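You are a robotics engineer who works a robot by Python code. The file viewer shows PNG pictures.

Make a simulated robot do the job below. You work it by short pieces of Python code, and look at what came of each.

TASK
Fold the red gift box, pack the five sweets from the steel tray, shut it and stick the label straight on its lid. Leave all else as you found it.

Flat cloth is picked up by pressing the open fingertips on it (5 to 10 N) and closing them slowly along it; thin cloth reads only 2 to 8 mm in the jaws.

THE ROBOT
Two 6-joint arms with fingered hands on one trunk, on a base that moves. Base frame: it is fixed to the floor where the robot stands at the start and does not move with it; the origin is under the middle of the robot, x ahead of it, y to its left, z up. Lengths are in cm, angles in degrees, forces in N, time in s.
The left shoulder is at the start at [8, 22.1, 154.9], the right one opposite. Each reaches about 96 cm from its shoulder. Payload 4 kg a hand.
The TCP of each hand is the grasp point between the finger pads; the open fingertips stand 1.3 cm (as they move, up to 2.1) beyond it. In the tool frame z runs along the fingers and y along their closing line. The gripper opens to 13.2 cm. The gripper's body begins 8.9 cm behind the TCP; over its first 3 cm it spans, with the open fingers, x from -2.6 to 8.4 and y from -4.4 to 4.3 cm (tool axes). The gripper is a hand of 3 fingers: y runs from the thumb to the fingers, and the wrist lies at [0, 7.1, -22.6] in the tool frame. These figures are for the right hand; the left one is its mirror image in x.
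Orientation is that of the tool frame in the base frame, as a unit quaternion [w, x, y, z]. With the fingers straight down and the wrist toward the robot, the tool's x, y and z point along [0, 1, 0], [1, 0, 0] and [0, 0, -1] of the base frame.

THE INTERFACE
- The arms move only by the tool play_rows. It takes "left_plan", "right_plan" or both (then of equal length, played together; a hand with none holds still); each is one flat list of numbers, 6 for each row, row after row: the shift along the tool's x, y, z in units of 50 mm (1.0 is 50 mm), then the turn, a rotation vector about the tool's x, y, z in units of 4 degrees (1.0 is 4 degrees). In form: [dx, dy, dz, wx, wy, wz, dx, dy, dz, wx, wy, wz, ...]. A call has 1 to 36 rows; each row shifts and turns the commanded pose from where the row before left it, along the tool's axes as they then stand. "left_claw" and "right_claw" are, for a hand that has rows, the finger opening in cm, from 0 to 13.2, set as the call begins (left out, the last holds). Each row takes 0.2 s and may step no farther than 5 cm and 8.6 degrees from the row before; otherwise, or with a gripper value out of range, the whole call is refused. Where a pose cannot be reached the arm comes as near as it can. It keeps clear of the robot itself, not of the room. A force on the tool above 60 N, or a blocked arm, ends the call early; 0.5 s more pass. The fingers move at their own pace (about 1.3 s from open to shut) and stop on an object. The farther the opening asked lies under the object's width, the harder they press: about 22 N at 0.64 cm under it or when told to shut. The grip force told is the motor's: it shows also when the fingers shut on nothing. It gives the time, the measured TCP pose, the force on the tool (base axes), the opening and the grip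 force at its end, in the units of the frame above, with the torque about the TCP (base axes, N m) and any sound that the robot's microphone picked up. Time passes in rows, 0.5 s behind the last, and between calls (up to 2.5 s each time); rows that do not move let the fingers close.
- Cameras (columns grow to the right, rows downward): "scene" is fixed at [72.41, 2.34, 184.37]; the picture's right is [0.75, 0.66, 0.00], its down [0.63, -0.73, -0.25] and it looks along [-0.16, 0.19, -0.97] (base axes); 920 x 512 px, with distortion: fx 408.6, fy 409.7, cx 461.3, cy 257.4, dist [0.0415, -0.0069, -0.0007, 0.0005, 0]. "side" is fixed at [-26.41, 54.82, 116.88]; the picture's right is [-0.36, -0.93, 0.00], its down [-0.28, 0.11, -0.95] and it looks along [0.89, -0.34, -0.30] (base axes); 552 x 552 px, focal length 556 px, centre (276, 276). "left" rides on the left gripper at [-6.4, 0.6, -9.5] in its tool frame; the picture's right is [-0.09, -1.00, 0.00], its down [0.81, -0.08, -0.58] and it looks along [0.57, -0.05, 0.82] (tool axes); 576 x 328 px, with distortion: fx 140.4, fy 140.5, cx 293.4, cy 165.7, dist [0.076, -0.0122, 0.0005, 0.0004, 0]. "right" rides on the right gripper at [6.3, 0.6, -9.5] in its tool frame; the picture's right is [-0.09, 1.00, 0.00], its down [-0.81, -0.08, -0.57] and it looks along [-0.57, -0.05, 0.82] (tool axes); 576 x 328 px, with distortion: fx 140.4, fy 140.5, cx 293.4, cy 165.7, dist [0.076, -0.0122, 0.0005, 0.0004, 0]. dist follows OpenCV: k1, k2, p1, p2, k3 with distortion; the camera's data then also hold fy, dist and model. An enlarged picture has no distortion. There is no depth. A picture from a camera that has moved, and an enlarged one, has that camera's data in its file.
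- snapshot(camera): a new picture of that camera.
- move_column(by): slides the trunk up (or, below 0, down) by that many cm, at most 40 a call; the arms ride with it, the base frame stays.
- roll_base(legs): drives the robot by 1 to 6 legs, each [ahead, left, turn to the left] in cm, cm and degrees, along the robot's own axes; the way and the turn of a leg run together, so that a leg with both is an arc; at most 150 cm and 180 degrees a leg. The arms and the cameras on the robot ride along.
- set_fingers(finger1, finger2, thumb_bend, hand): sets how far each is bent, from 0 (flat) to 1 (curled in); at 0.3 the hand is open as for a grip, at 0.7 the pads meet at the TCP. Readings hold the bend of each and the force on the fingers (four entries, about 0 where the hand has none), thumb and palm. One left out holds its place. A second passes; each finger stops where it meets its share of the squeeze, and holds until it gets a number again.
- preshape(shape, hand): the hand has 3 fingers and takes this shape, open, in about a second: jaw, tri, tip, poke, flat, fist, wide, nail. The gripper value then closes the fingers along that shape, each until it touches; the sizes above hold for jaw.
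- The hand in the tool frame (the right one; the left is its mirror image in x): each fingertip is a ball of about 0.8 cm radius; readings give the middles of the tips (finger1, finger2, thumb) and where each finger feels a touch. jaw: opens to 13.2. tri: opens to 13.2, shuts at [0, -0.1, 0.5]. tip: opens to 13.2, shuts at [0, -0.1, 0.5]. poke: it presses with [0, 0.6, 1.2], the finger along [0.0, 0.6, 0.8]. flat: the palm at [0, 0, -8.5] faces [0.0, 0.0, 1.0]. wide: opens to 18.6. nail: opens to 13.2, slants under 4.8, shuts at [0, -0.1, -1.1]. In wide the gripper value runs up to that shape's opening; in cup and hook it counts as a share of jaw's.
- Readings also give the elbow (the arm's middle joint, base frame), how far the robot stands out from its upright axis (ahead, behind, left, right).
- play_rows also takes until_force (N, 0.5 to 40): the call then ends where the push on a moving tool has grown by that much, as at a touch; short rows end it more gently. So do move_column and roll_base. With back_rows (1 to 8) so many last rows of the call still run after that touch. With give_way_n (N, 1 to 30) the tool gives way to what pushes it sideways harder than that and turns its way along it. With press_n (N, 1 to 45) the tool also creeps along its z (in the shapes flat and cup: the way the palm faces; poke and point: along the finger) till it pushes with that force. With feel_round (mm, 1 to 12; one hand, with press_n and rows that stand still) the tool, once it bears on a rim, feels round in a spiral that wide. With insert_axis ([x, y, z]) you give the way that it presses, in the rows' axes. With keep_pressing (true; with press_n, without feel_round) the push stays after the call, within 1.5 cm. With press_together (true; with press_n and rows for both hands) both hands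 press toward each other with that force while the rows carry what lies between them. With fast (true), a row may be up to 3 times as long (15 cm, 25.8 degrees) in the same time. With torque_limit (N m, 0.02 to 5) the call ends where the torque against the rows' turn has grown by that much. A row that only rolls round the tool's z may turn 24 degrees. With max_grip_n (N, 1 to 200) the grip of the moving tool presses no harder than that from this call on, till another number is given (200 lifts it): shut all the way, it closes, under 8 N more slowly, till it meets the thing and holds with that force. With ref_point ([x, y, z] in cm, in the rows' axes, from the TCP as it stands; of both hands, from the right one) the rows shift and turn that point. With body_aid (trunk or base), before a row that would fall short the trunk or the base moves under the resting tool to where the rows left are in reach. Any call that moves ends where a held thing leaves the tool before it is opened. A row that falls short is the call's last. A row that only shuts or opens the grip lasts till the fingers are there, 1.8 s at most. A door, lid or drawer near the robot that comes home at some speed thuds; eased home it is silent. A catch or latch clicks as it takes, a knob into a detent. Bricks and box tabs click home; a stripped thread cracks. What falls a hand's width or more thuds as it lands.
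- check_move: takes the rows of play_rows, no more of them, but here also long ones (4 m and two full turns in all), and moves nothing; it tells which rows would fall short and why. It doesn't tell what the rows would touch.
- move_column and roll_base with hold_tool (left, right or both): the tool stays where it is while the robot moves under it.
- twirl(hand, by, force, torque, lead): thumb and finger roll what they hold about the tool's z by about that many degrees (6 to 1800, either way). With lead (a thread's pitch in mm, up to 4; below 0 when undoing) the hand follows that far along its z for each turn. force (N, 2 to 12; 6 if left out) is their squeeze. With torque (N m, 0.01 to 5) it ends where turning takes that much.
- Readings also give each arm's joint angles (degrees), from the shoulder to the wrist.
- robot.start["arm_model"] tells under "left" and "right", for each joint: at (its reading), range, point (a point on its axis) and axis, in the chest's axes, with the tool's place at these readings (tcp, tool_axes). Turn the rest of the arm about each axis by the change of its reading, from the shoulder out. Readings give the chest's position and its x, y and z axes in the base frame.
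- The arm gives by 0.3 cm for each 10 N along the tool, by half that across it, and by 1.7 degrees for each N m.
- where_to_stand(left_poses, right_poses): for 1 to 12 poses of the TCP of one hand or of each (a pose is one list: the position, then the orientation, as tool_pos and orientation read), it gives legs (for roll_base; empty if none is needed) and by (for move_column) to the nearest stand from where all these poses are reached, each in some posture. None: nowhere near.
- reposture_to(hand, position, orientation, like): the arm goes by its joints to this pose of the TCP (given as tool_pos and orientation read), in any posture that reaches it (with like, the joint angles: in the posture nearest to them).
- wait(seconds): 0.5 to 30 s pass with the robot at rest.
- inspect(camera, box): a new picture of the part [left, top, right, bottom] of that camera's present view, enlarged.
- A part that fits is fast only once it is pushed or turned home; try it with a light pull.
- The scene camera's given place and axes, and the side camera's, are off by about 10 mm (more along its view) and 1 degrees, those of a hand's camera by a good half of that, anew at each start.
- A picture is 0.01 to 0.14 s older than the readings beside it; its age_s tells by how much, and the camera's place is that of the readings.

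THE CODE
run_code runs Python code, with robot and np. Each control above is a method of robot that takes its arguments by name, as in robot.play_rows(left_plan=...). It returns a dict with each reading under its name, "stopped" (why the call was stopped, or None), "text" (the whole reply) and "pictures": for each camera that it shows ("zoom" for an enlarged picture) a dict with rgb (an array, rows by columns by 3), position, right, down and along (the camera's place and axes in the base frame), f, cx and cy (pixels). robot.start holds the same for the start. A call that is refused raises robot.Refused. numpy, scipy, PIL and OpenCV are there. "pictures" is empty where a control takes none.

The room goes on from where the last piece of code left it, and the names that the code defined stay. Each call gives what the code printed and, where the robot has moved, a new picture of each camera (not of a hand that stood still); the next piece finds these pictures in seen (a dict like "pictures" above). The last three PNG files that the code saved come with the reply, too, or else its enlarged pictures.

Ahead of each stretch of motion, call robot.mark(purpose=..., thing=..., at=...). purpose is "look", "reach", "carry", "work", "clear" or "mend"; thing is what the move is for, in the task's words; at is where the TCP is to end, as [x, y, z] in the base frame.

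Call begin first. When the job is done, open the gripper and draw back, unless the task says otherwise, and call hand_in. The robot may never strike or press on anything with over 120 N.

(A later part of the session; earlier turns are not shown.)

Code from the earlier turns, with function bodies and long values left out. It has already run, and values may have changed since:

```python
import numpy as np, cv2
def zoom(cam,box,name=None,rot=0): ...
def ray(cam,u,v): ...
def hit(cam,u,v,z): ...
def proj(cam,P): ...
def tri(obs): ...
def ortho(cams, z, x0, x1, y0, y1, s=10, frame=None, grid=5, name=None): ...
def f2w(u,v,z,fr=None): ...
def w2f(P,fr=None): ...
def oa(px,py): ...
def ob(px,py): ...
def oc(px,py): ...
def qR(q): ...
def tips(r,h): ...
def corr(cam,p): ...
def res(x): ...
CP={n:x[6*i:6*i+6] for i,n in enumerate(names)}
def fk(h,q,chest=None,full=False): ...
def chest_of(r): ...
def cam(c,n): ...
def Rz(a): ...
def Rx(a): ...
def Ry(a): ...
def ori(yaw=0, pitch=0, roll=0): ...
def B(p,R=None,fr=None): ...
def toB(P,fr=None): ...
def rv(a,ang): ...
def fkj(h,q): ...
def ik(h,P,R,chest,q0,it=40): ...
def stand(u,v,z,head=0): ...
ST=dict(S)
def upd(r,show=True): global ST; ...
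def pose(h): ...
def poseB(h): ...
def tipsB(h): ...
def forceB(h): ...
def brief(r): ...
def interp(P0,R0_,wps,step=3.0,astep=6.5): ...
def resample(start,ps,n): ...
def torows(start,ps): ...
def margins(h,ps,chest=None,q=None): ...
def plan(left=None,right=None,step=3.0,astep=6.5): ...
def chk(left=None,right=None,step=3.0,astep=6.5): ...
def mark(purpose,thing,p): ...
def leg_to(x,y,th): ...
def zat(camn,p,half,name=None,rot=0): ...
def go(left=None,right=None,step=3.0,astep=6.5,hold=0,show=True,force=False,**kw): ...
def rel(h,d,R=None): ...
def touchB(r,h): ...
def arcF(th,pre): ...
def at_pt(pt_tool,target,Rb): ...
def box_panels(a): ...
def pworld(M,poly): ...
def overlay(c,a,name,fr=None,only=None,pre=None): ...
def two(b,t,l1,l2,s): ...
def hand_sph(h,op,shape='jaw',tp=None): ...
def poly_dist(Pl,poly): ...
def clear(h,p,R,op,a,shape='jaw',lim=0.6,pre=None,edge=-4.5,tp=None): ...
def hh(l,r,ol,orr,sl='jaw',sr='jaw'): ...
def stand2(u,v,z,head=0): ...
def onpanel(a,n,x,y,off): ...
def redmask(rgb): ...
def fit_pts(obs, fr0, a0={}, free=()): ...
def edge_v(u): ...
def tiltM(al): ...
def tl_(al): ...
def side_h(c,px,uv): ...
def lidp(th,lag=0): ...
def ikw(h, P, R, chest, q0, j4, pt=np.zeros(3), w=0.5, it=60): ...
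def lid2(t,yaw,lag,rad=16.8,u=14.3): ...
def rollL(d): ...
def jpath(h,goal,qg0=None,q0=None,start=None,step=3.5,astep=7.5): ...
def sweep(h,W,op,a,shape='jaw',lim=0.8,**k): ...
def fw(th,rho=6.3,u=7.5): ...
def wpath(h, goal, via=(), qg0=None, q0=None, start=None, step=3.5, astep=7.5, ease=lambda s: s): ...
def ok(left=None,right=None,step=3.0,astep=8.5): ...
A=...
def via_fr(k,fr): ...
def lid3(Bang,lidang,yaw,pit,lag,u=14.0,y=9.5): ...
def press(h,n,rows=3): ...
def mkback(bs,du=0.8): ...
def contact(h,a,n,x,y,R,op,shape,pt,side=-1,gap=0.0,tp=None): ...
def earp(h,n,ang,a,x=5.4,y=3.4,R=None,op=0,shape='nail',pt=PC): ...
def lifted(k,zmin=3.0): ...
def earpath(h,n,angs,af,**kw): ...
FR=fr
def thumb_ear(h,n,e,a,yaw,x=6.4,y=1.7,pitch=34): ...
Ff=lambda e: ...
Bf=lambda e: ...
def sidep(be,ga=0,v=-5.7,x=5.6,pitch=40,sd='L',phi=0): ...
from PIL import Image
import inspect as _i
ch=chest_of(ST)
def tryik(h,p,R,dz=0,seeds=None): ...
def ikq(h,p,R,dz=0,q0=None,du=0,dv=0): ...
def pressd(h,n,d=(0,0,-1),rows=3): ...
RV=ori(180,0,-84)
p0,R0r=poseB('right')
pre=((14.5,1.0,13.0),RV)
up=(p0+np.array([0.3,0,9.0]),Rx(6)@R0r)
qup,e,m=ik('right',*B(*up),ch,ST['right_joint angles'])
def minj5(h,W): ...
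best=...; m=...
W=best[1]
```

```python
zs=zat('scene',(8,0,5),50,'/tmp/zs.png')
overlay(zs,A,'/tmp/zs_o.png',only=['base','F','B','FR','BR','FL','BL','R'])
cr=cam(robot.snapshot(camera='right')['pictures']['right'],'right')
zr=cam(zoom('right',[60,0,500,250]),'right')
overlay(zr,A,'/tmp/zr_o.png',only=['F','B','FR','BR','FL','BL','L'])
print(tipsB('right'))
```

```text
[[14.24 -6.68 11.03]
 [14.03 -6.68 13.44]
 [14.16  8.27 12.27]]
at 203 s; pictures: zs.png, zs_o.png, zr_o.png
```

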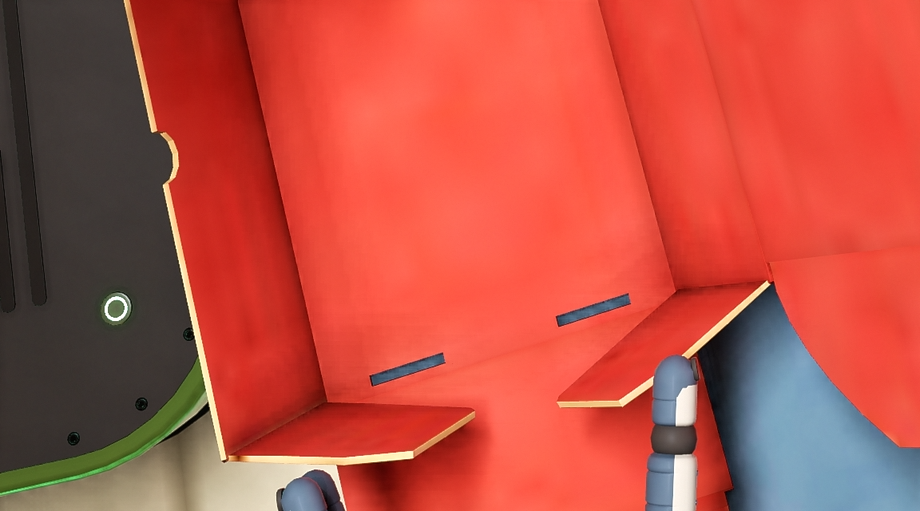

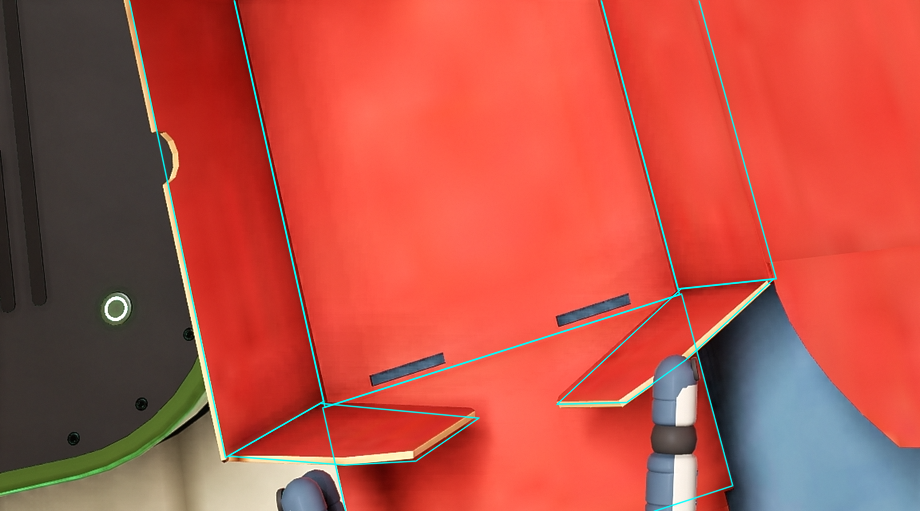

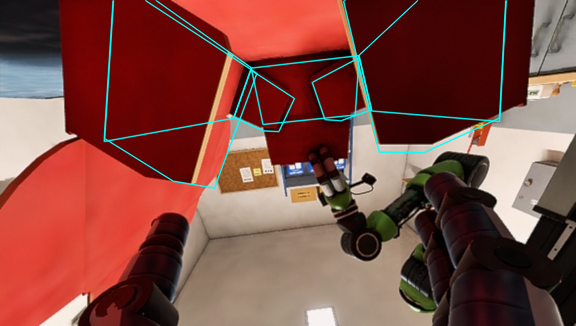

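```python
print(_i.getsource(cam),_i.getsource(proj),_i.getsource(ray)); print(CP)
print({k:v for k,v in zr.items() if k!='rgb'}); print({k:v for k,v in cr.items() if k!='rgb'})
overlay(cr,A,'/tmp/cr_o.png',only=['F','B','FR','BR','FL','BL','L','dR'])
im=Image.open('/tmp/cr_o.png');im.resize((1152,656),Image.LANCZOS).save('/tmp/cr_o.png')
```

```text
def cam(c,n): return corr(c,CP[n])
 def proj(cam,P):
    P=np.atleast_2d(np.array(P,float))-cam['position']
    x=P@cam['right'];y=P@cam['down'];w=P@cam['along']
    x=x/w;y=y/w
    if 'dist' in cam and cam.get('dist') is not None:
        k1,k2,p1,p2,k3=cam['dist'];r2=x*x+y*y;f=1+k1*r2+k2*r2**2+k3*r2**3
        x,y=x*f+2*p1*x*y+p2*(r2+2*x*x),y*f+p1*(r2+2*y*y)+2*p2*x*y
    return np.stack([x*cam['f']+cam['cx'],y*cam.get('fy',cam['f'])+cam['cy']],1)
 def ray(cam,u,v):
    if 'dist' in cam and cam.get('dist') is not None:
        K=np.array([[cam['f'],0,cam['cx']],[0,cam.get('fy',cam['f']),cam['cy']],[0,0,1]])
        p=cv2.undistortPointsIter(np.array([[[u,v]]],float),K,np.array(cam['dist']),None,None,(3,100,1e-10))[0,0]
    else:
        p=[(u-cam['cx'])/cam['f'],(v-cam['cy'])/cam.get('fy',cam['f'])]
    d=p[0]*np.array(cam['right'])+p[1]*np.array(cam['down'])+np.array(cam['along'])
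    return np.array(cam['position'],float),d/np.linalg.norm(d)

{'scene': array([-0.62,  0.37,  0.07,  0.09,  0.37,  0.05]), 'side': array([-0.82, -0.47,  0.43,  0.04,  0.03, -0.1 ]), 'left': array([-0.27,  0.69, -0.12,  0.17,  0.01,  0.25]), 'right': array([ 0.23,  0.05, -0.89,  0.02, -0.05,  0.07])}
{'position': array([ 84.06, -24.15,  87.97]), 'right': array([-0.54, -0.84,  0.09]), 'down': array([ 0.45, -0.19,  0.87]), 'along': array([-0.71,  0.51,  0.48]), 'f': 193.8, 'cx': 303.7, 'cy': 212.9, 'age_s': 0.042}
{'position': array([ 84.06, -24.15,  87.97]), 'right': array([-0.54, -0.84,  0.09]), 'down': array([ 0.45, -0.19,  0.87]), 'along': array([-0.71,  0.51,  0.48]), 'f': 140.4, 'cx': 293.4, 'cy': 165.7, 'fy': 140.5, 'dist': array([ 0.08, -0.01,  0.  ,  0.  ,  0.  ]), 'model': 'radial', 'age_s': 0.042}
at 203 s; pictures: cr_o.png
```

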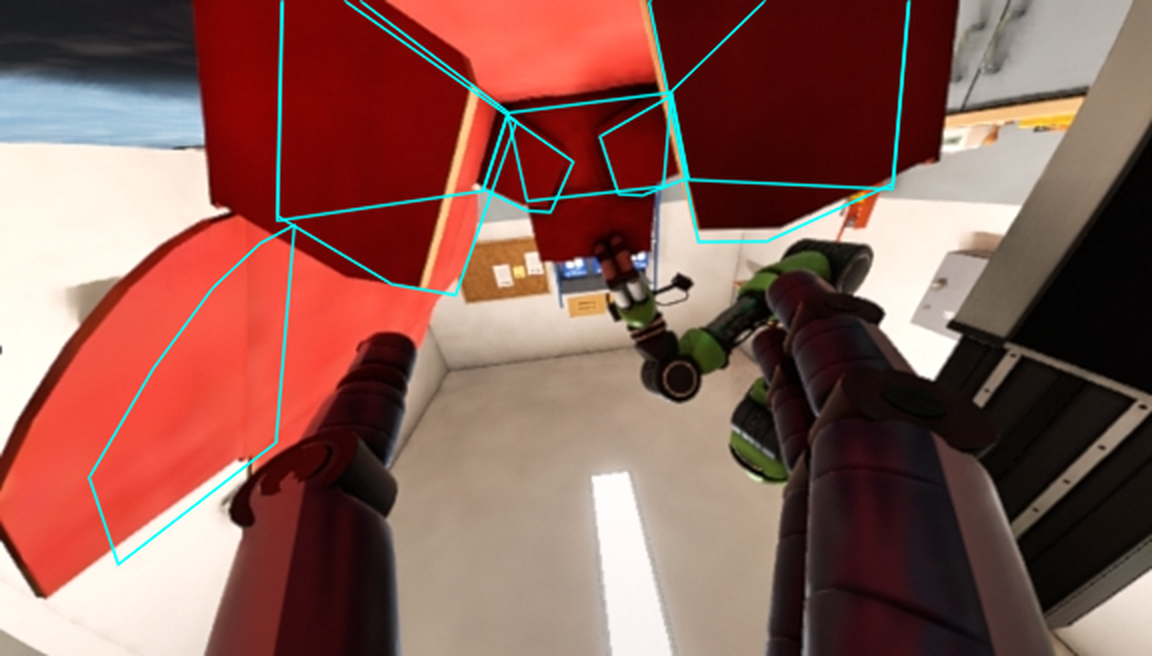

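```python
raw=robot.snapshot(camera='right')['pictures']['right']
P,R=pose('right');print(R.T@(raw['position']-P),R.T@(cr['position']-P),toB(cr['position']))
T=tips(ST,'right');print(proj(cr,T)*2,proj(zs,T))
print(poseB('right'))
for nm,px in[('back top hinge',(213/2,205/2)),('front top hinge',(940/2,160/2))]:
    o,d=ray(cr,*px);o=toB(o);d=Rz(-FR[1])@d;print(nm,o+d*(12.35-o[0])/d[0])
for nm,pa,pb in[('back top hinge',(213/2,205/2),(769,283)),('front top hinge',(940/2,160/2),(226,459)),('back free top',(425/2,288/2),(560,404)),('front free top',(695/2,229/2),(473,414))]:
    print(nm,toB(tri([(cr,pa),(zs,pb)])[0]) if False else None)
```

```text
[ 6.45  0.49 -9.46] [ 7.35  0.32 -9.54] [24.85  0.46  5.97]
[[780.97 297.61]
 [764.31 346.57]
 [425.66 351.57]] [[315.49 493.56]
 [301.12 502.78]
 [676.56 381.15]]
(array([14.59,  0.75, 12.28]), array([[ 0.11,  0.  , -0.99],
       [ 0.  , -1.  , -0.  ],
       [-0.99, -0.  , -0.11]]))
back top hinge [12.35 14.82  6.12]
front top hinge [ 12.35 -11.97   7.1 ]
back top hinge None
front top hinge None
back free top None
front free top None
at 203 s; pictures: none, as the robot has not moved
```

```python
obs=[(zs,('FR',0,-7.9,0),(229,458)),(zs,('FR',5.2,-7.55,0),(412,456)),(zs,('FR',7.75,-6.3,0),(473,414)),
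(zs,('BR',0,7.9,0),(768,284)),(zs,('BR',5.2,7.55,0),(621,404)),(zs,('BR',7.75,6.3,0),(560,404)),
(zs,('base',12,-4.35),(407.5,369.5)),(zs,('base',12,4.35),(593,310)),(zs,('F',0,-8.1,0),(160.5,158))]
fr1,a1=fit_pts(obs,FR,A,free=('F','B','FR','BR'))
HC={'left':np.zeros(6),'right':np.zeros(6)}
def hcam(c,h,p=None,PR=None):
    p=HC[h] if p is None else p;P,R=pose(h) if PR is None else PR
    return corr(c,np.r_[R@p[:3],R@p[3:]])
pts=[(B(onpanel(a1,n,x,y,o),fr=fr1),np.array(px)/2) for n,x,y,o,px in[('BR',0,7.9,-.12,(213,205)),('FR',0,-7.9,-.12,(940,160)),('BR',7.75,6.3,-.12,(421,288)),('FR',7.75,-6.3,-.12,(696,229)),('BR',5.2,7.55,-.12,(342,275)),('FR',5.2,-7.55,-.12,(778,227)),('BR',7.75,.3,-.12,(466,58))]]
pts+=[(T[0],np.array((797,298))/2),(T[2],np.array((388,358))/2),(tips(ST,'left')[:2].mean(0),np.array((611,247))/2)]
from scipy.optimize import least_squares
def rr(p): 
    c=hcam(raw,'right',p);return np.r_[np.concatenate([proj(c,X)[0]-px for X,px in pts]),p[:3]*0.8,p[3:]*0.8]
s=least_squares(rr,np.zeros(6),loss='soft_l1');print(s.x,s.fun)
HC['right']=s.x
```

```text
fit [ 62.67 -11.79] -29.59 {'B': 71.8, 'F': 85.8, 'lid': 0.5, 'FL': 82.0, 'FR': 79.9, 'dR': 6.0, 'BR': 75.5, 'BL': 82.0, 'L': 81.0} res 2.11
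[ 0.44  0.92  2.29  1.72 -1.14  0.08] [ 30.9   16.07 -21.96  19.32  24.75 -10.28 -41.04 -16.31  29.87   1.49 -35.76  -0.36   0.24 -63.01   3.37  10.88  -8.42   8.22  -0.14  -2.     0.35   0.74
   1.84   1.38  -0.91   0.06]
at 203 s; pictures: none, as the robot has not moved
```

```python
HC['right']=np.zeros(6)
for c,m,p in obs:
    print(m,proj(c,B(onpanel(A,m[0],m[1],m[2],0)))[0],p)
print(zs['rgb'].shape)
```

```text
('FR', 0, -7.9, 0) [227.65 455.59] (229, 458)
('FR', 5.2, -7.55, 0) [344.59 464.53] (412, 456)
('FR', 7.75, -6.3, 0) [415.37 460.67] (473, 414)
('BR', 0, 7.9, 0) [773.14 278.53] (768, 284)
('BR', 5.2, 7.55, 0) [685.   359.65] (621, 404)
('BR', 7.75, 6.3, 0) [626.08 401.99] (560, 404)
('base', 12, -4.35) [405.81 365.98] (407.5, 369.5)
('base', 12, 4.35) [592.48 306.82] (593, 310)
('F', 0, -8.1, 0) [161.02 152.86] (160.5, 158)
(511, 920, 3)
at 203 s; pictures: none, as the robot has not moved
```

```python
obs=[(zs,('FR',0,-7.9,0),(229,458)),(zs,('FR',7.75,-6.3,0),(412,456)),(zs,('FR',7.75,-.3,0),(473,414)),
(zs,('BR',0,7.9,0),(768,284)),(zs,('BR',7.75,6.3,0),(621,404)),(zs,('BR',7.75,.3,0),(560,404)),
(zs,('base',12,-4.35),(407.5,369.5)),(zs,('base',12,4.35),(593,310)),(zs,('F',0,-8.1,0),(160.5,158))]
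fr1,a1=fit_pts(obs,FR,A,free=('F','B','FR','BR'))
pts=[(B(onpanel(a1,n,x,y,o),fr=fr1),np.array(px)/2) for n,x,y,o,px in[('BR',0,7.9,-.12,(213,205)),('FR',0,-7.9,-.12,(940,160)),('BR',7.75,6.3,-.12,(421,288)),('FR',7.75,-6.3,-.12,(696,229)),('BR',5.2,7.55,-.12,(342,275)),('FR',5.2,-7.55,-.12,(778,227)),('BR',7.75,.3,-.12,(466,58))]]
pts+=[(T[0],np.array((797,298))/2),(T[2],np.array((388,358))/2),(tips(ST,'left')[:2].mean(0),np.array((611,247))/2)]
s=least_squares(rr,np.zeros(6),loss='soft_l1');print(s.x,s.fun)
```

```text
fit [ 62.96 -11.25] -32.4 {'B': 56.7, 'F': 71.0, 'lid': 0.5, 'FL': 82.0, 'FR': 75.4, 'dR': 6.0, 'BR': 72.4, 'BL': 82.0, 'L': 81.0} res 0.27
[-0.13  0.56  1.13  0.7   1.04  0.24] [-0.1  -0.81  0.34 -1.85 -2.78  0.05 -0.12  0.49  0.78  1.53  0.92  0.94  0.75  0.58 -1.27 -1.5  -0.57 -1.   -1.09  0.28 -0.1   0.45  0.91  0.56  0.83  0.19]
at 203 s; pictures: none, as the robot has not moved
```

```python
HC['right']=s.x.copy();FR=fr1;A.update(a1)
RV2=Rx(-10)@ori(180,0,-84)
TAx=np.array([0,-6.65,-1.75])
def thumb_axis(dl,xp,u=13.65,r=0.9):
    # ear top edge point at projected distance xp from the hinge, wall dl from upright
    y=7.9-0.35*xp/4.95;n=np.radians(dl-4.0);d=np.radians(dl)
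    return np.array([u,8.25+y*np.sin(d)-xp*np.cos(d)+r*np.sin(n),0.125+y*np.cos(d)+xp*np.sin(d)+r*np.cos(n)])
d0=90-A['B']
st=at_pt(TAx,thumb_axis(d0,4.3),RV2)
print(st[0],clear('right',*st,13.2,A,'jaw',lim=1.5,edge=-7))
for dl in np.linspace(d0,1,6):
    p=at_pt(TAx,thumb_axis(dl,4.3-0.9*np.radians(d0-dl)),RV2)
    print(round(dl),p[0],clear('right',*p,13.2,dict(A,B=90-dl),'jaw',lim=2.0,edge=-7),ikq('right',*p)[1:])
```

```text
[11.91  2.69 10.59] {'FR': ('fmid', 1.0), 'BR': ('ttip', 0.0)}
33 [11.91  2.69 10.59] {'FR': ('fmid', 1.0), 'BR': ('ttip', 0.0)} (42, np.float64(0.0))
27 [11.91  1.71 10.61] {'FR': ('fmid', 0.9), 'BR': ('ttip', -0.0)} (42, np.float64(0.0))
20 [11.91  0.73 10.52] {'FR': ('fmid', 0.7), 'BR': ('ttip', -0.1)} (41, np.float64(0.0))
14 [11.91 -0.22 10.34] {'FR': ('fmid', 0.7), 'BR': ('ttip', -0.1)} (41, np.float64(0.0))
7 [11.91 -1.15 10.06] {'FR': ('fmid', 0.7), 'BR': ('ttip', -0.2)} (40, np.float64(0.0))
1 [11.91 -2.04  9.7 ] {'F': ('ftip', 1.5), 'FR': ('fmid', 0.6), 'BR': ('ttip', -0.2)} (39, np.float64(0.0))
at 203 s; pictures: none, as the robot has not moved
```

```python
mark('reach','right back ear of the box',st[0])
r=robot.preshape(shape='jaw',hand='right');upd(r,show=False)
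r=go(right=[(st[0]+np.array([0,0.1,1.3]),RV2),(st[0]+np.array([0,0,0.35]),RV2,0.6)],step=2.0,astep=5)
r=pressd('right',4,rows=4)
print(tipsB('right'),touchB(r,'right'))
```

```text
t 205.4 stopped: None
  left tcp [-13.7   -1.27  13.73] F [-1.63  0.51  4.3 ] open 0.45 grip 16.5 ff [5.5, 5.3, 0.0, 0.0, 11.9, 0.0] q [ -22   -8    0  120  -33 -103  -68]
  right tcp [11.98  2.69 10.74] F [-0.32 -0.8   0.2 ] open 13.16 grip 0.0 ff [0.0, 0.0, 0.0, 0.0, 0.0, 0.0] q [ 19  11   0  63 -97  73 -10]
    left_still pressing with : 4
    left_touch : [[-1.15, -0.81, -1.31], [1.14, -0.9, -1.54], [0.04, -1.16, -1.42]]
    right joints allow a turn about the tool's z of : [120.0, -60.0]
t 206.6 stopped: None
  left tcp [-13.7   -1.27  13.73] F [-1.67  0.95  4.2 ] open 0.45 grip 16.1 ff [5.4, 5.3, 0.0, 0.0, 12.0, 0.0] q [ -22   -8    0  120  -33 -103  -68]
  right tcp [12.    2.67 10.52] F [ 0.33 -0.15  2.7 ] open 13.16 grip 0.1 ff [0.0, 0.0, 0.0, 0.0, 2.1, 0.0] q [ 19  11   0  62 -97  73 -11]
    left_mean force : [-0.92, 1.18, 3.77]
    left_still pressing with : 4
    left_touch : [[-1.23, -0.74, -1.36], [1.08, -0.87, -1.52], [-0.05, -1.25, -1.36]]
    right_mean force : [0.08, 0.31, 0.67]
    right_still pressing with : 4
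    right_touch : [None, None, [0.79, -6.57, -1.64]]
    right joints allow a turn about the tool's z of : [120.0, -60.0]
[[11.68 -4.87 10.61]
 [11.45 -4.43 12.98]
 [11.56 10.06  9.16]] [None, None, array([13.68,  9.03,  8.76])]
at 207 s; pictures: scene, right, side
```

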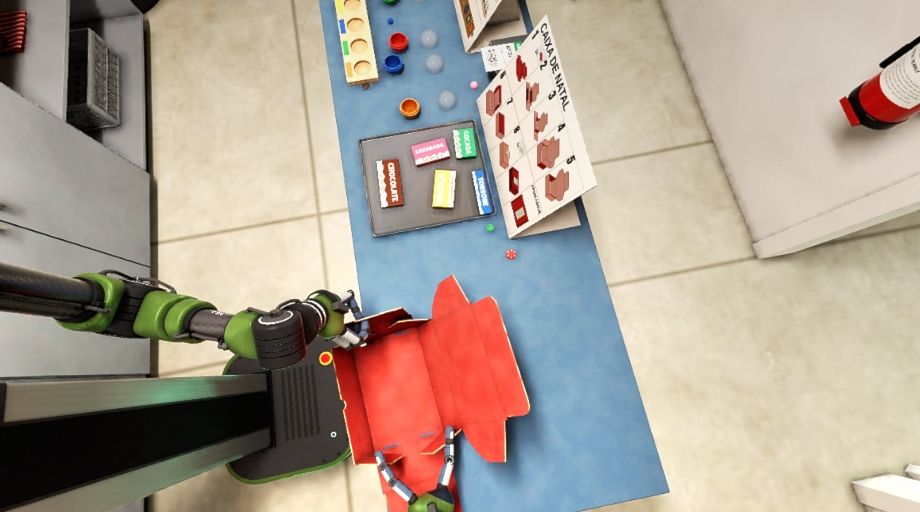

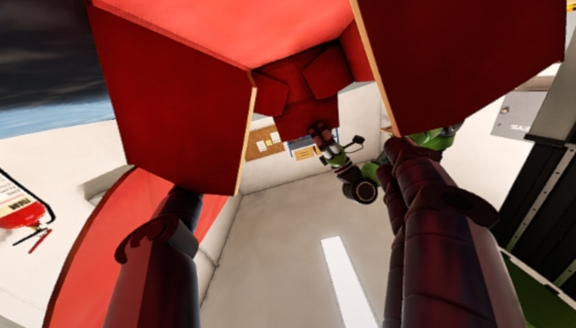

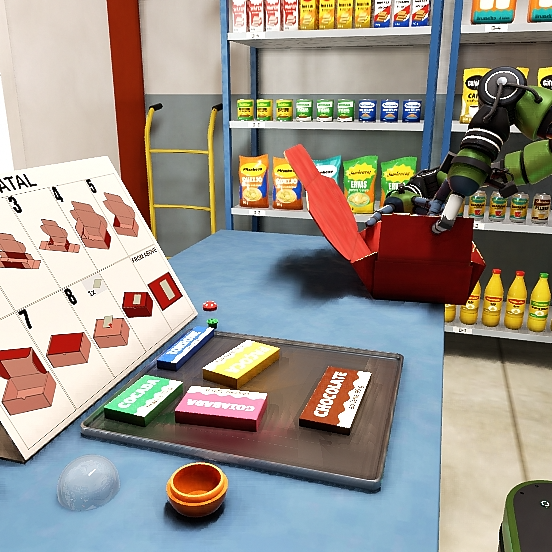

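```python
p0,Rn=poseB('right');t0=thumb_axis(d0,4.3)
W=[(p0+thumb_axis(dl,4.3-0.9*np.radians(d0-dl))-t0,Rn) for dl in np.linspace(d0,2,11)[1:]]
ax=[float(x) for x in Rn.T@np.array([0,0,-1.])]
mark('work','back wall of the box (hold upright by its ear)',W[-1][0])
r=go(right=W,hold=1,press_n=7,keep_pressing=True,insert_axis=ax)
print(tipsB('right'),touchB(r,'right'))
zs=zat('scene',(0,0,5),85,'/tmp/zs.png')
overlay(zs,dict(A,B=88),'/tmp/zs_o.png',only=['base','F','B','FR','BR','FL','BL','lid'])
```

```text
t 209.4 stopped: None
  left tcp [-13.71  -1.27  13.73] F [-1.73  0.68  4.6 ] open 0.45 grip 15.5 ff [5.5, 5.3, 0.1, 0.1, 11.9, 0.0] q [ -22   -8    0  120  -33 -103  -68]
  right tcp [11.86 -2.    9.78] F [ 0.21 -0.34  3.6 ] open 13.17 grip 0.1 ff [0.1, 0.0, 0.0, 0.0, 2.9, 0.0] q [ 22   4   0  70 -98  76 -11]
    left_still pressing with : 4
    left_touch : [[-1.2, -0.75, -1.42], [1.09, -0.89, -1.48], [0.06, -1.16, -1.42]]
    right_still pressing with : 7
    right_touch : [None, None, [0.7, -7.12, -1.5]]
    right joints allow a turn about the tool's z of : [110.0, -70.0]
[[11.49 -9.53  9.82]
 [11.27 -9.11 12.19]
 [11.46  5.41  8.47]] [None, None, array([13.42,  4.93,  8.04])]
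at 209 s; pictures: scene, right, side, zs.png, zs_o.png
```

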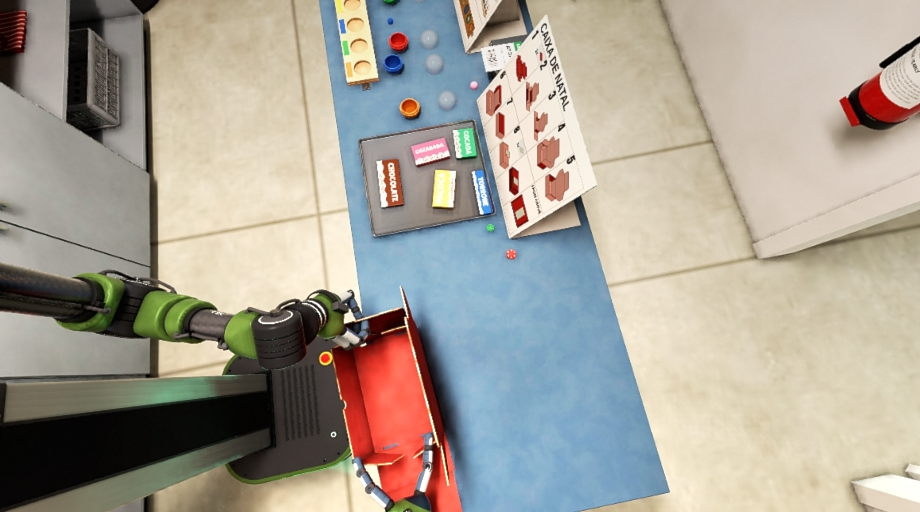

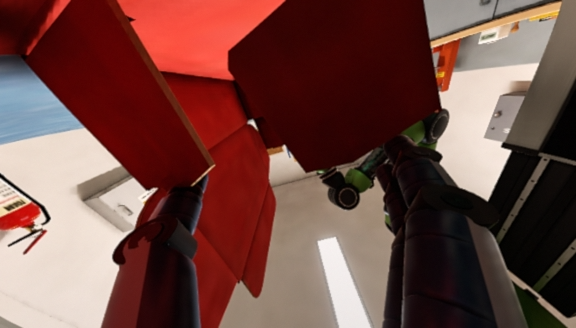

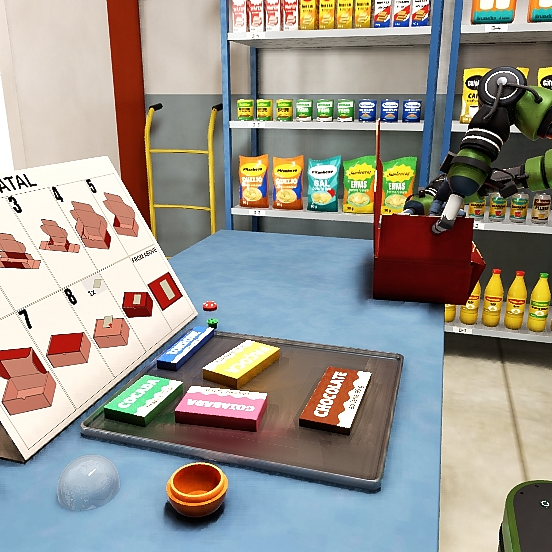

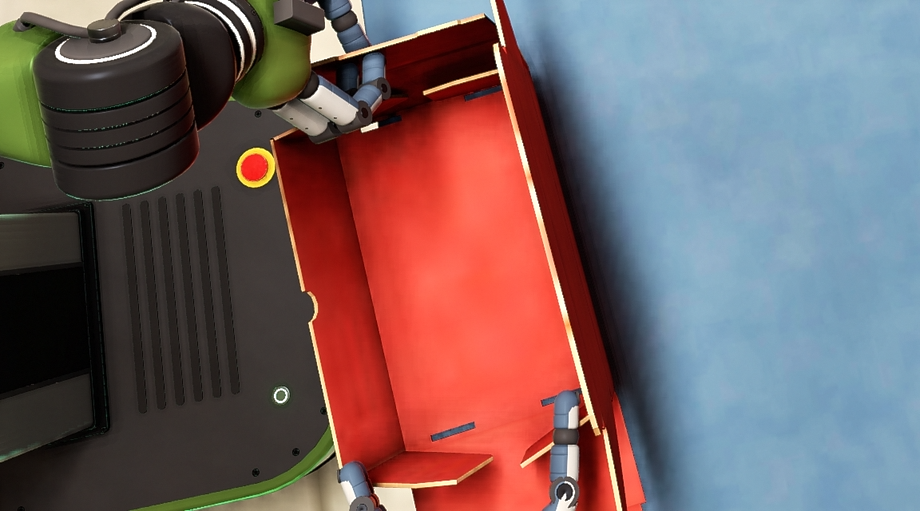

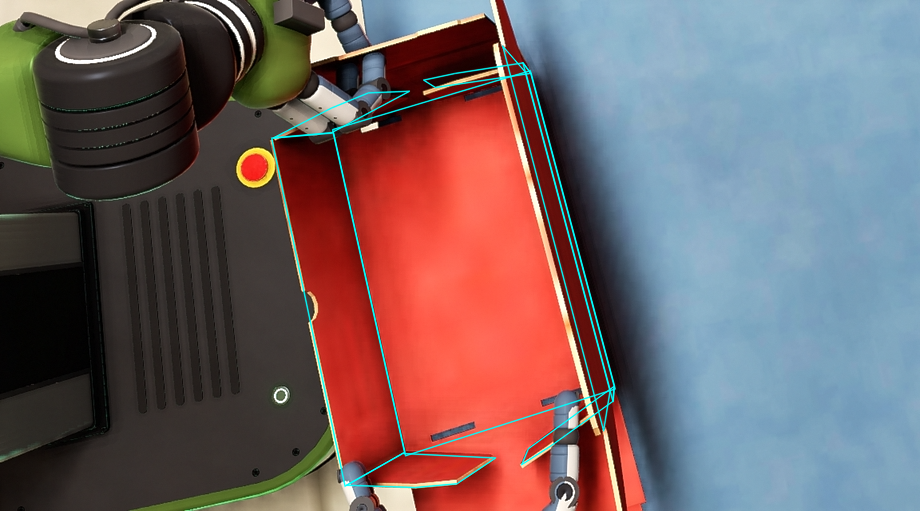

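```python
A['B']=89
mark('work','front wall of the box (hold upright by its ear)',poseB('right')[0])
r=robot.set_fingers(finger1=0.66,finger2=0.66,hand='right');upd(r)
print(tipsB('right'),touchB(r,'right'))
zs=zat('scene',(0,0,5),85,'/tmp/zs.png')
zd=zat('side',(-12,0,8),90,'/tmp/zd.png')
```

```text
t 210.8 stopped: None
  left tcp [-13.71  -1.27  13.73] F [-0.83  1.49  4.1 ] open 0.45 grip 16.0 ff [5.4, 5.4, 0.0, 0.1, 11.9, 0.0] q [ -22   -8    0  120  -33 -103  -68]
  right tcp [11.86 -2.03  9.8 ] F [0.22 0.02 2.8 ] open 7.73 grip 1.4 ff [0.6, 0.0, 0.0, 0.0, 2.6, 0.0] q [ 22   4   0  70 -98  76 -11]
    left_mean force : [-0.79, 1.23, 3.58]
    left_still pressing with : 4
    left_touch : [[-1.25, -0.82, -1.45], [1.07, -0.87, -1.52], [-0.04, -1.17, -1.37]]
    right_mean force : [-0.16, -0.39, 3.17]
    right_touch : [[2.07, 2.88, -1.22], None, [0.8, -7.05, -1.51]]
[[11.24 -3.83  8.8 ]
 [10.95 -3.74 11.19]
 [11.43  5.47  8.43]] [array([13.3, -5.2,  8.4]), None, array([13.46,  4.81,  7.96])]
at 211 s; pictures: scene, right, side, zs.png, zd.png
```

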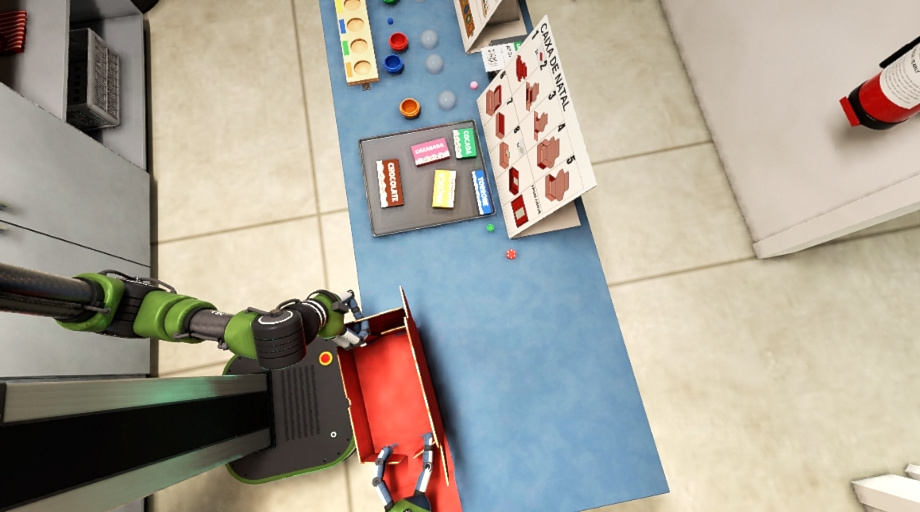

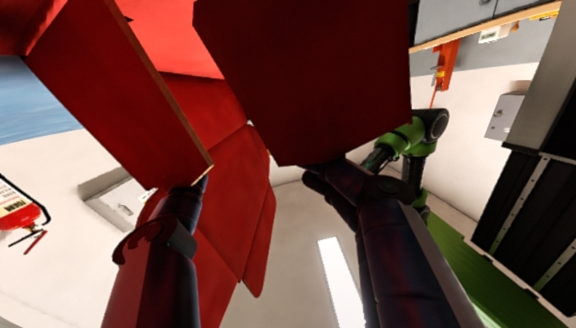

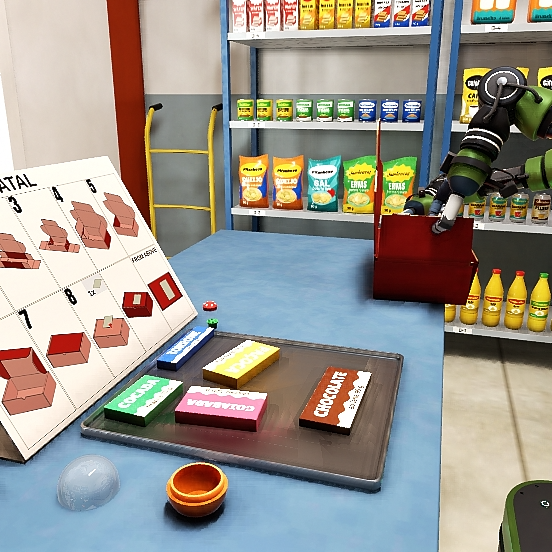

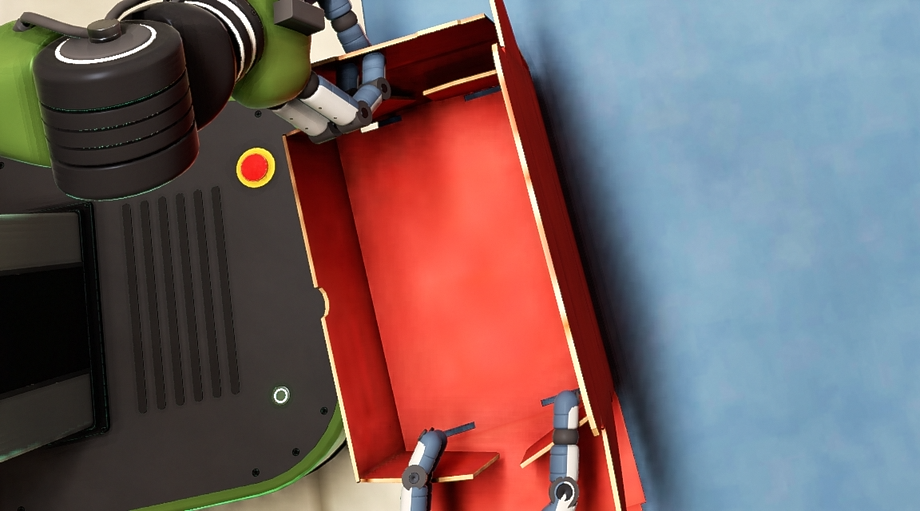

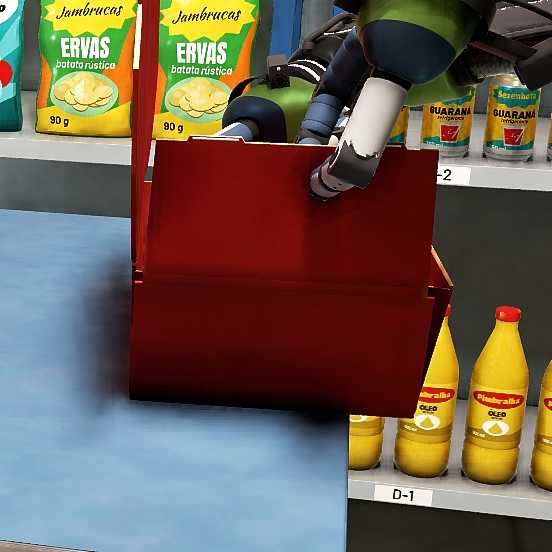

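```python
r=robot.set_fingers(finger1=0.75,finger2=0.75,hand='right');upd(r)
print(tipsB('right'),touchB(r,'right'))
p0,Rn=poseB('right');tc=touchB(r,'right')[2];tf=touchB(r,'right')[0]
print('height difference',None if tf is None else tf[2]-tc[2])
```

```text
t 212.1 stopped: None
  left tcp [-13.71  -1.27  13.73] F [-2.11 -0.04  4.  ] open 0.45 grip 16.3 ff [5.8, 5.1, 0.0, 0.0, 12.1, 0.0] q [ -22   -8    0  120  -33 -103  -68]
  right tcp [11.86 -2.03  9.79] F [-0.08 -0.05  2.5 ] open 6.12 grip 1.1 ff [0.0, 0.0, 0.1, 0.0, 3.0, 0.0] q [ 22   4   0  70 -98  76 -11]
    left_mean force : [-0.45, 1.44, 3.47]
    left_still pressing with : 4
    left_touch : [[-1.23, -0.82, -1.39], [1.16, -0.9, -1.49], [-0.02, -1.17, -1.35]]
    right_mean force : [0.22, -0.14, 2.96]
    right_touch : [None, None, [0.83, -7.11, -1.54]]
[[12.05 -2.13  8.61]
 [11.89 -1.75 10.96]
 [11.43  5.47  8.44]] [None, None, array([13.49,  4.87,  7.93])]
height difference None
at 212 s; pictures: scene, right, side
```

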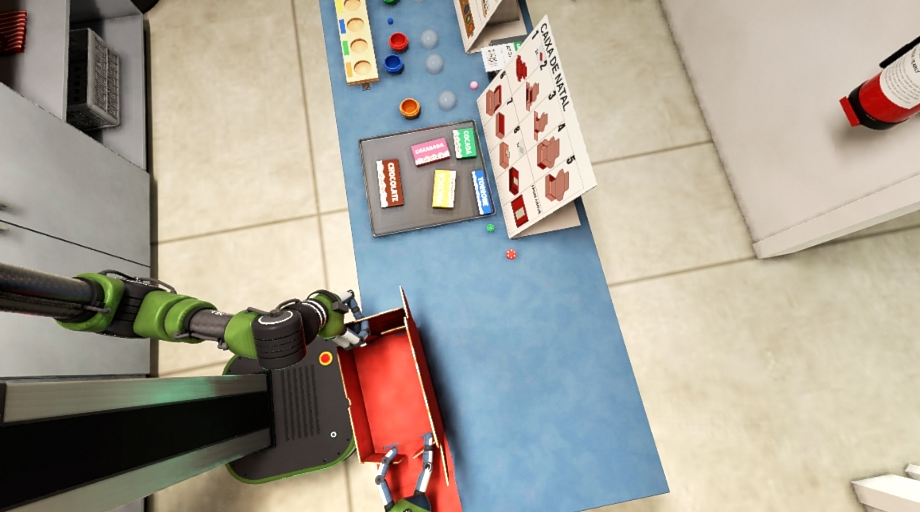

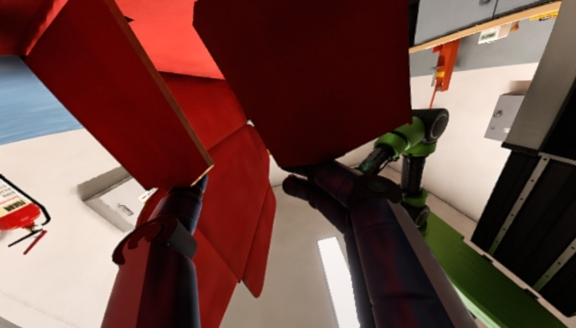

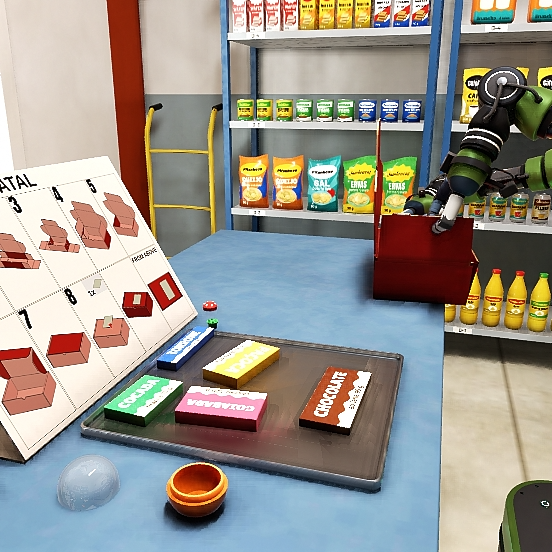

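```python
p0,Rn=poseB('right');piv=np.array([13.5,4.87,8.8])
W=[(piv+Rx(t)@(p0-piv),Rx(t)@Rn) for t in np.linspace(0,3.6,5)[1:]]
ax=[float(x) for x in Rn.T@np.array([0,0,-1.])]
r=go(right=W,hold=3,press_n=10,keep_pressing=True,insert_axis=ax)
print(tipsB('right'),touchB(r,'right'))
zs=zat('scene',(0,0,5),85,'/tmp/zs.png')
zd=zat('side',(-12,0,8),90,'/tmp/zd.png')
```

```text
t 213.7 stopped: None
  left tcp [-13.71  -1.27  13.73] F [-0.81  0.91  3.7 ] open 0.45 grip 15.6 ff [5.8, 5.2, 0.0, 0.1, 12.1, 0.1] q [ -22   -8    0  120  -33 -103  -68]
  right tcp [12.14 -1.97  9.4 ] F [1.68 2.02 7.8 ] open 6.03 grip 4.0 ff [6.0, 0.1, 0.0, 0.0, 2.7, 0.1] q [ 22   4   0  68 -95  76 -15]
    left_mean force : [-0.91, 1.04, 3.82]
    left_still pressing with : 4
    left_touch : [[-1.27, -0.87, -1.39], [1.11, -0.94, -1.41], [-0.01, -1.24, -1.47]]
    right_mean force : [2.16, 0.73, 8.64]
    right_still pressing with : 10
    right_touch : [[1.73, 2.21, -1.78], None, [0.72, -6.89, -1.51]]
    right joints allow a turn about the tool's z of : [110.0, -70.0]
[[12.49 -1.94  8.17]
 [12.16 -1.77 10.58]
 [11.78  5.51  8.52]] [array([14.09, -4.35,  8.13]), None, array([13.74,  4.81,  8.07])]
at 214 s; pictures: scene, right, side, zs.png, zd.png
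```

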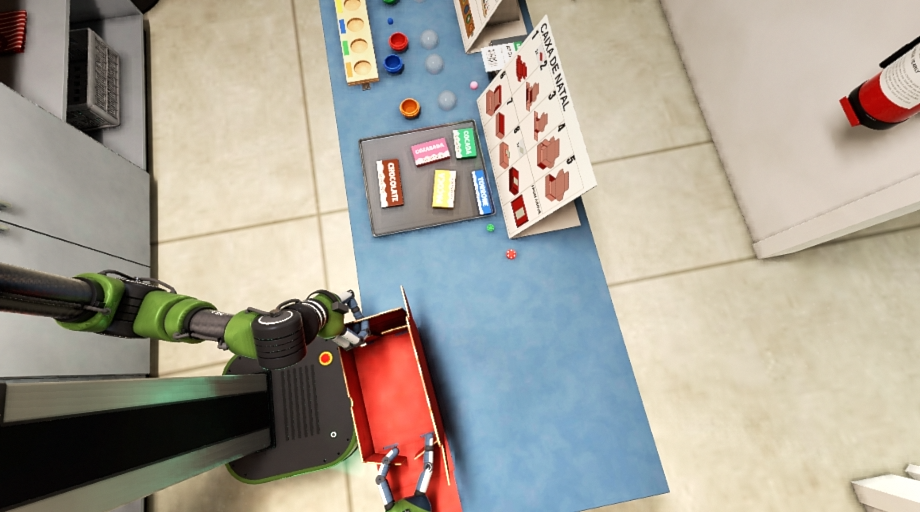

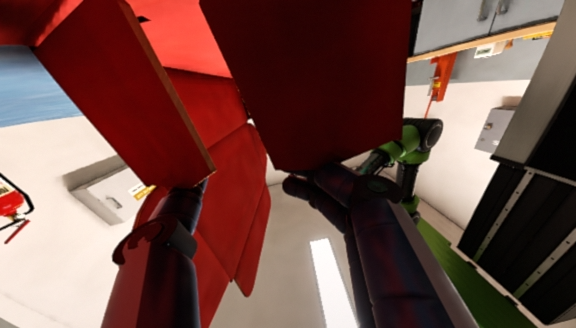

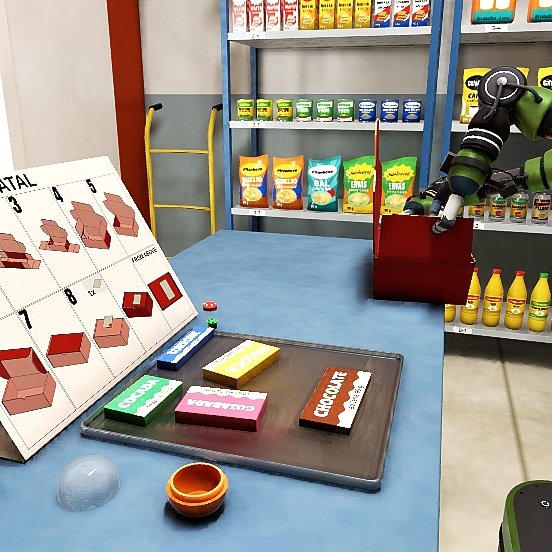

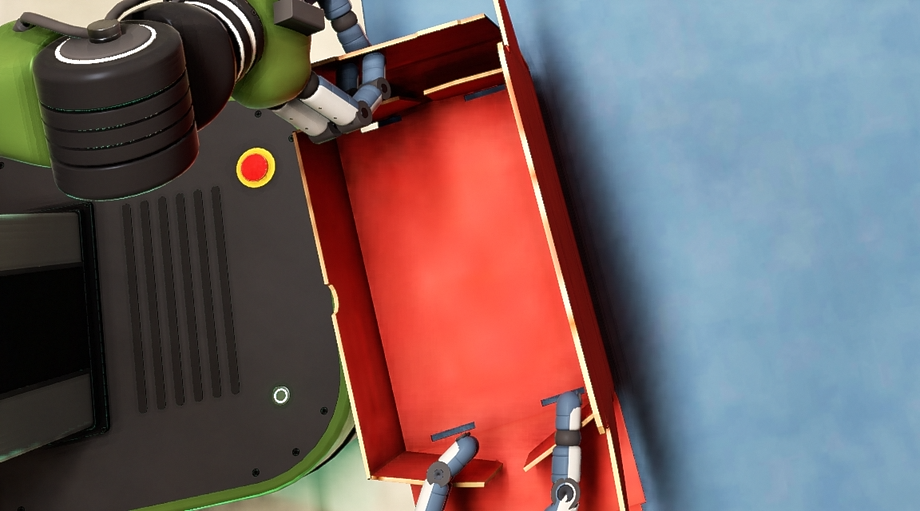

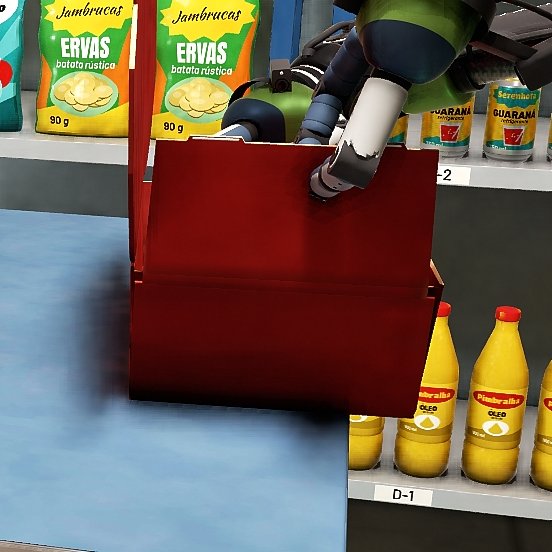

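```python
obs=[(zs,('FR',0,-7.9,0),(371,478)),(zs,('FR',7.75,-6.3,0),(485,485)),(zs,('FR',7.75,-.3,0),(501,470)),
(zs,('BR',7.75,6.3,0),(527,469)),(zs,('base',12,-4.35),(453,432)),(zs,('F',0,-8.1,0),(330,300)),(zs,('F',-12.35,-8.1,0),(296,133)),
(zs,('BL',-7.75,6.3,0),(425,93)),(zs,('base',-12,4.35),(483,93)),
(zd,('L',-8.25,8.35,-.12),(132,280)),(zd,('L',-8.25,-8.35,-.12),(436,298)),(zd,('L',0,8.35,-.12),(129,399)),(zd,('L',0,-8.35,-.12),(421,417)),(zd,('F',-12.35,-8.1,-.12),(444,287))]
fr1,a1=fit_pts(obs,FR,dict(A,F=85,B=88),free=('F','B','FR','BR','BL','L'))
overlay(zs,a1,'/tmp/zs_o.png',fr=fr1,only=['base','F','B','FR','BR','FL','BL','lid','iL'])
overlay(zd,a1,'/tmp/zd_o.png',fr=fr1,only=['F','B','FL','BL','lid','iL','L','dL'])
zl=zoom('left',[200,0,400,200],'/tmp/zl.png')
```

```text
fit [ 62.95 -11.37] -32.24 {'B': 86.1, 'F': 85.3, 'lid': 0.5, 'FL': 82.0, 'FR': 67.2, 'dR': 6.0, 'BR': 69.7, 'BL': 89.4, 'L': 75.8} res 0.25
at 214 s; pictures: zs_o.png, zd_o.png, zl.png
```

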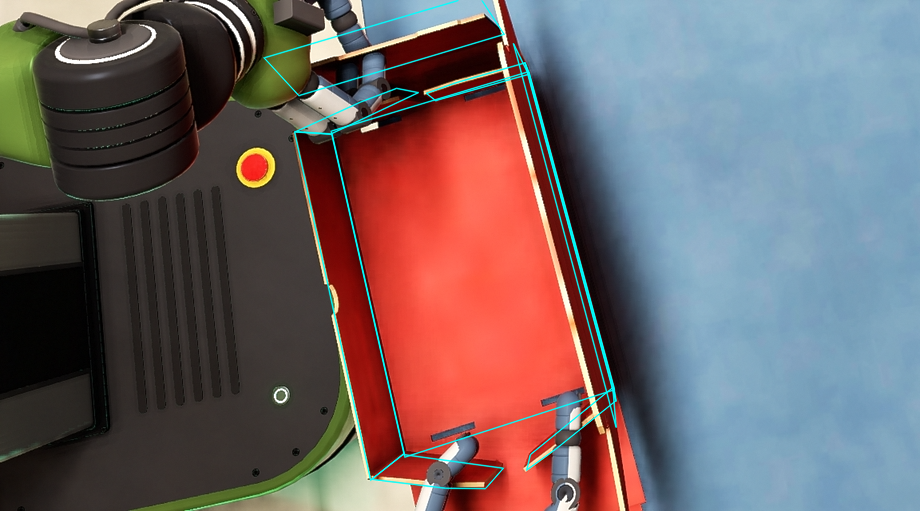

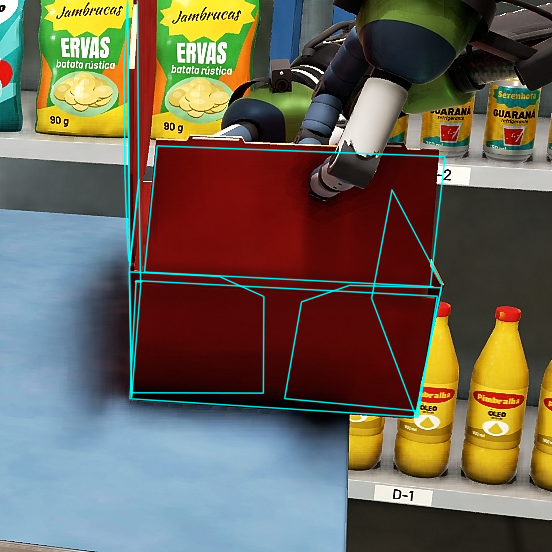

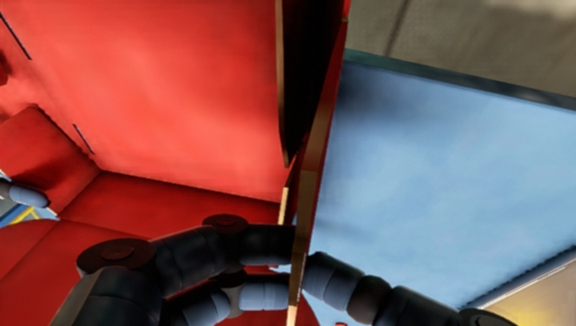

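```python
FR=fr1;A.update(a1);A.update(L=78,FL=88,BL=89)
RL=lambda p,phi=18: Rx(phi)@ori(-90,p)
W=[((-15.0,-1.2,14.3),RL(24,21)),((-20,-0.8,15.2),RL(38,19)),((-26.5,-0.5,15.2),RL(48,16))]
for be in(50,60): print(be,sweep('left',W,4.6,dict(A,L=be),'nail',lim=1.5))
print(margins('left',plan(left=W)['left']))
mark('reach','left inner wall of the box',W[-1][0])
r=robot.play_rows(left_plan=[0.]*6,left_claw=4.6,max_grip_n=200);upd(r,show=False)
r=go(left=W,step=2.2,astep=6)
print(tipsB('left'),touchB(r,'left'),touchB(r,'right'))
zs=zat('scene',(-8,0,5),85,'/tmp/zs.png')
zd=zat('side',(-16,0,8),90,'/tmp/zd.png')
```

```text
50 {'iL': ('ttip', 0.3, 3)}
60 {'iL': ('ttip', -0.8, 2)}
{'margin': np.float64(15.2), 'at': 0, 'n': 8, 'err': np.float64(0.0), 'dq': np.float64(6.9), 'q': array([  24,   -4,    0,  115,   13,  -98, -107])}
t 217.8 stopped: None
  left tcp [-26.66  -0.61  15.21] F [-0.03 -0.14 -0.7 ] open 4.6 grip 0.1 ff [0.0, 0.0, 0.0, 0.1, 0.0, 0.0] q [  25   -5    0  116   13  -98 -108]
  right tcp [12.05 -1.89  9.36] F [1.01 1.58 8.8 ] open 6.07 grip 4.8 ff [5.4, 0.0, 0.0, 0.0, 3.7, 0.0] q [ 22   4   0  68 -95  76 -16]
    right_still pressing with : 10
    right_touch : [[1.67, 2.13, -1.75], None, [0.76, -7.01, -1.48]]
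    left joints allow a turn about the tool's z of : [60.0, -20.0]
[[-25.48  -2.66  17.76]
 [-25.45  -0.28  18.45]
 [-29.69  -0.21  13.69]] [] [array([13.95, -4.18,  8.14]), None, array([13.65,  5.  ,  7.98])]
at 218 s; pictures: scene, left, side, zs.png, zd.png
```

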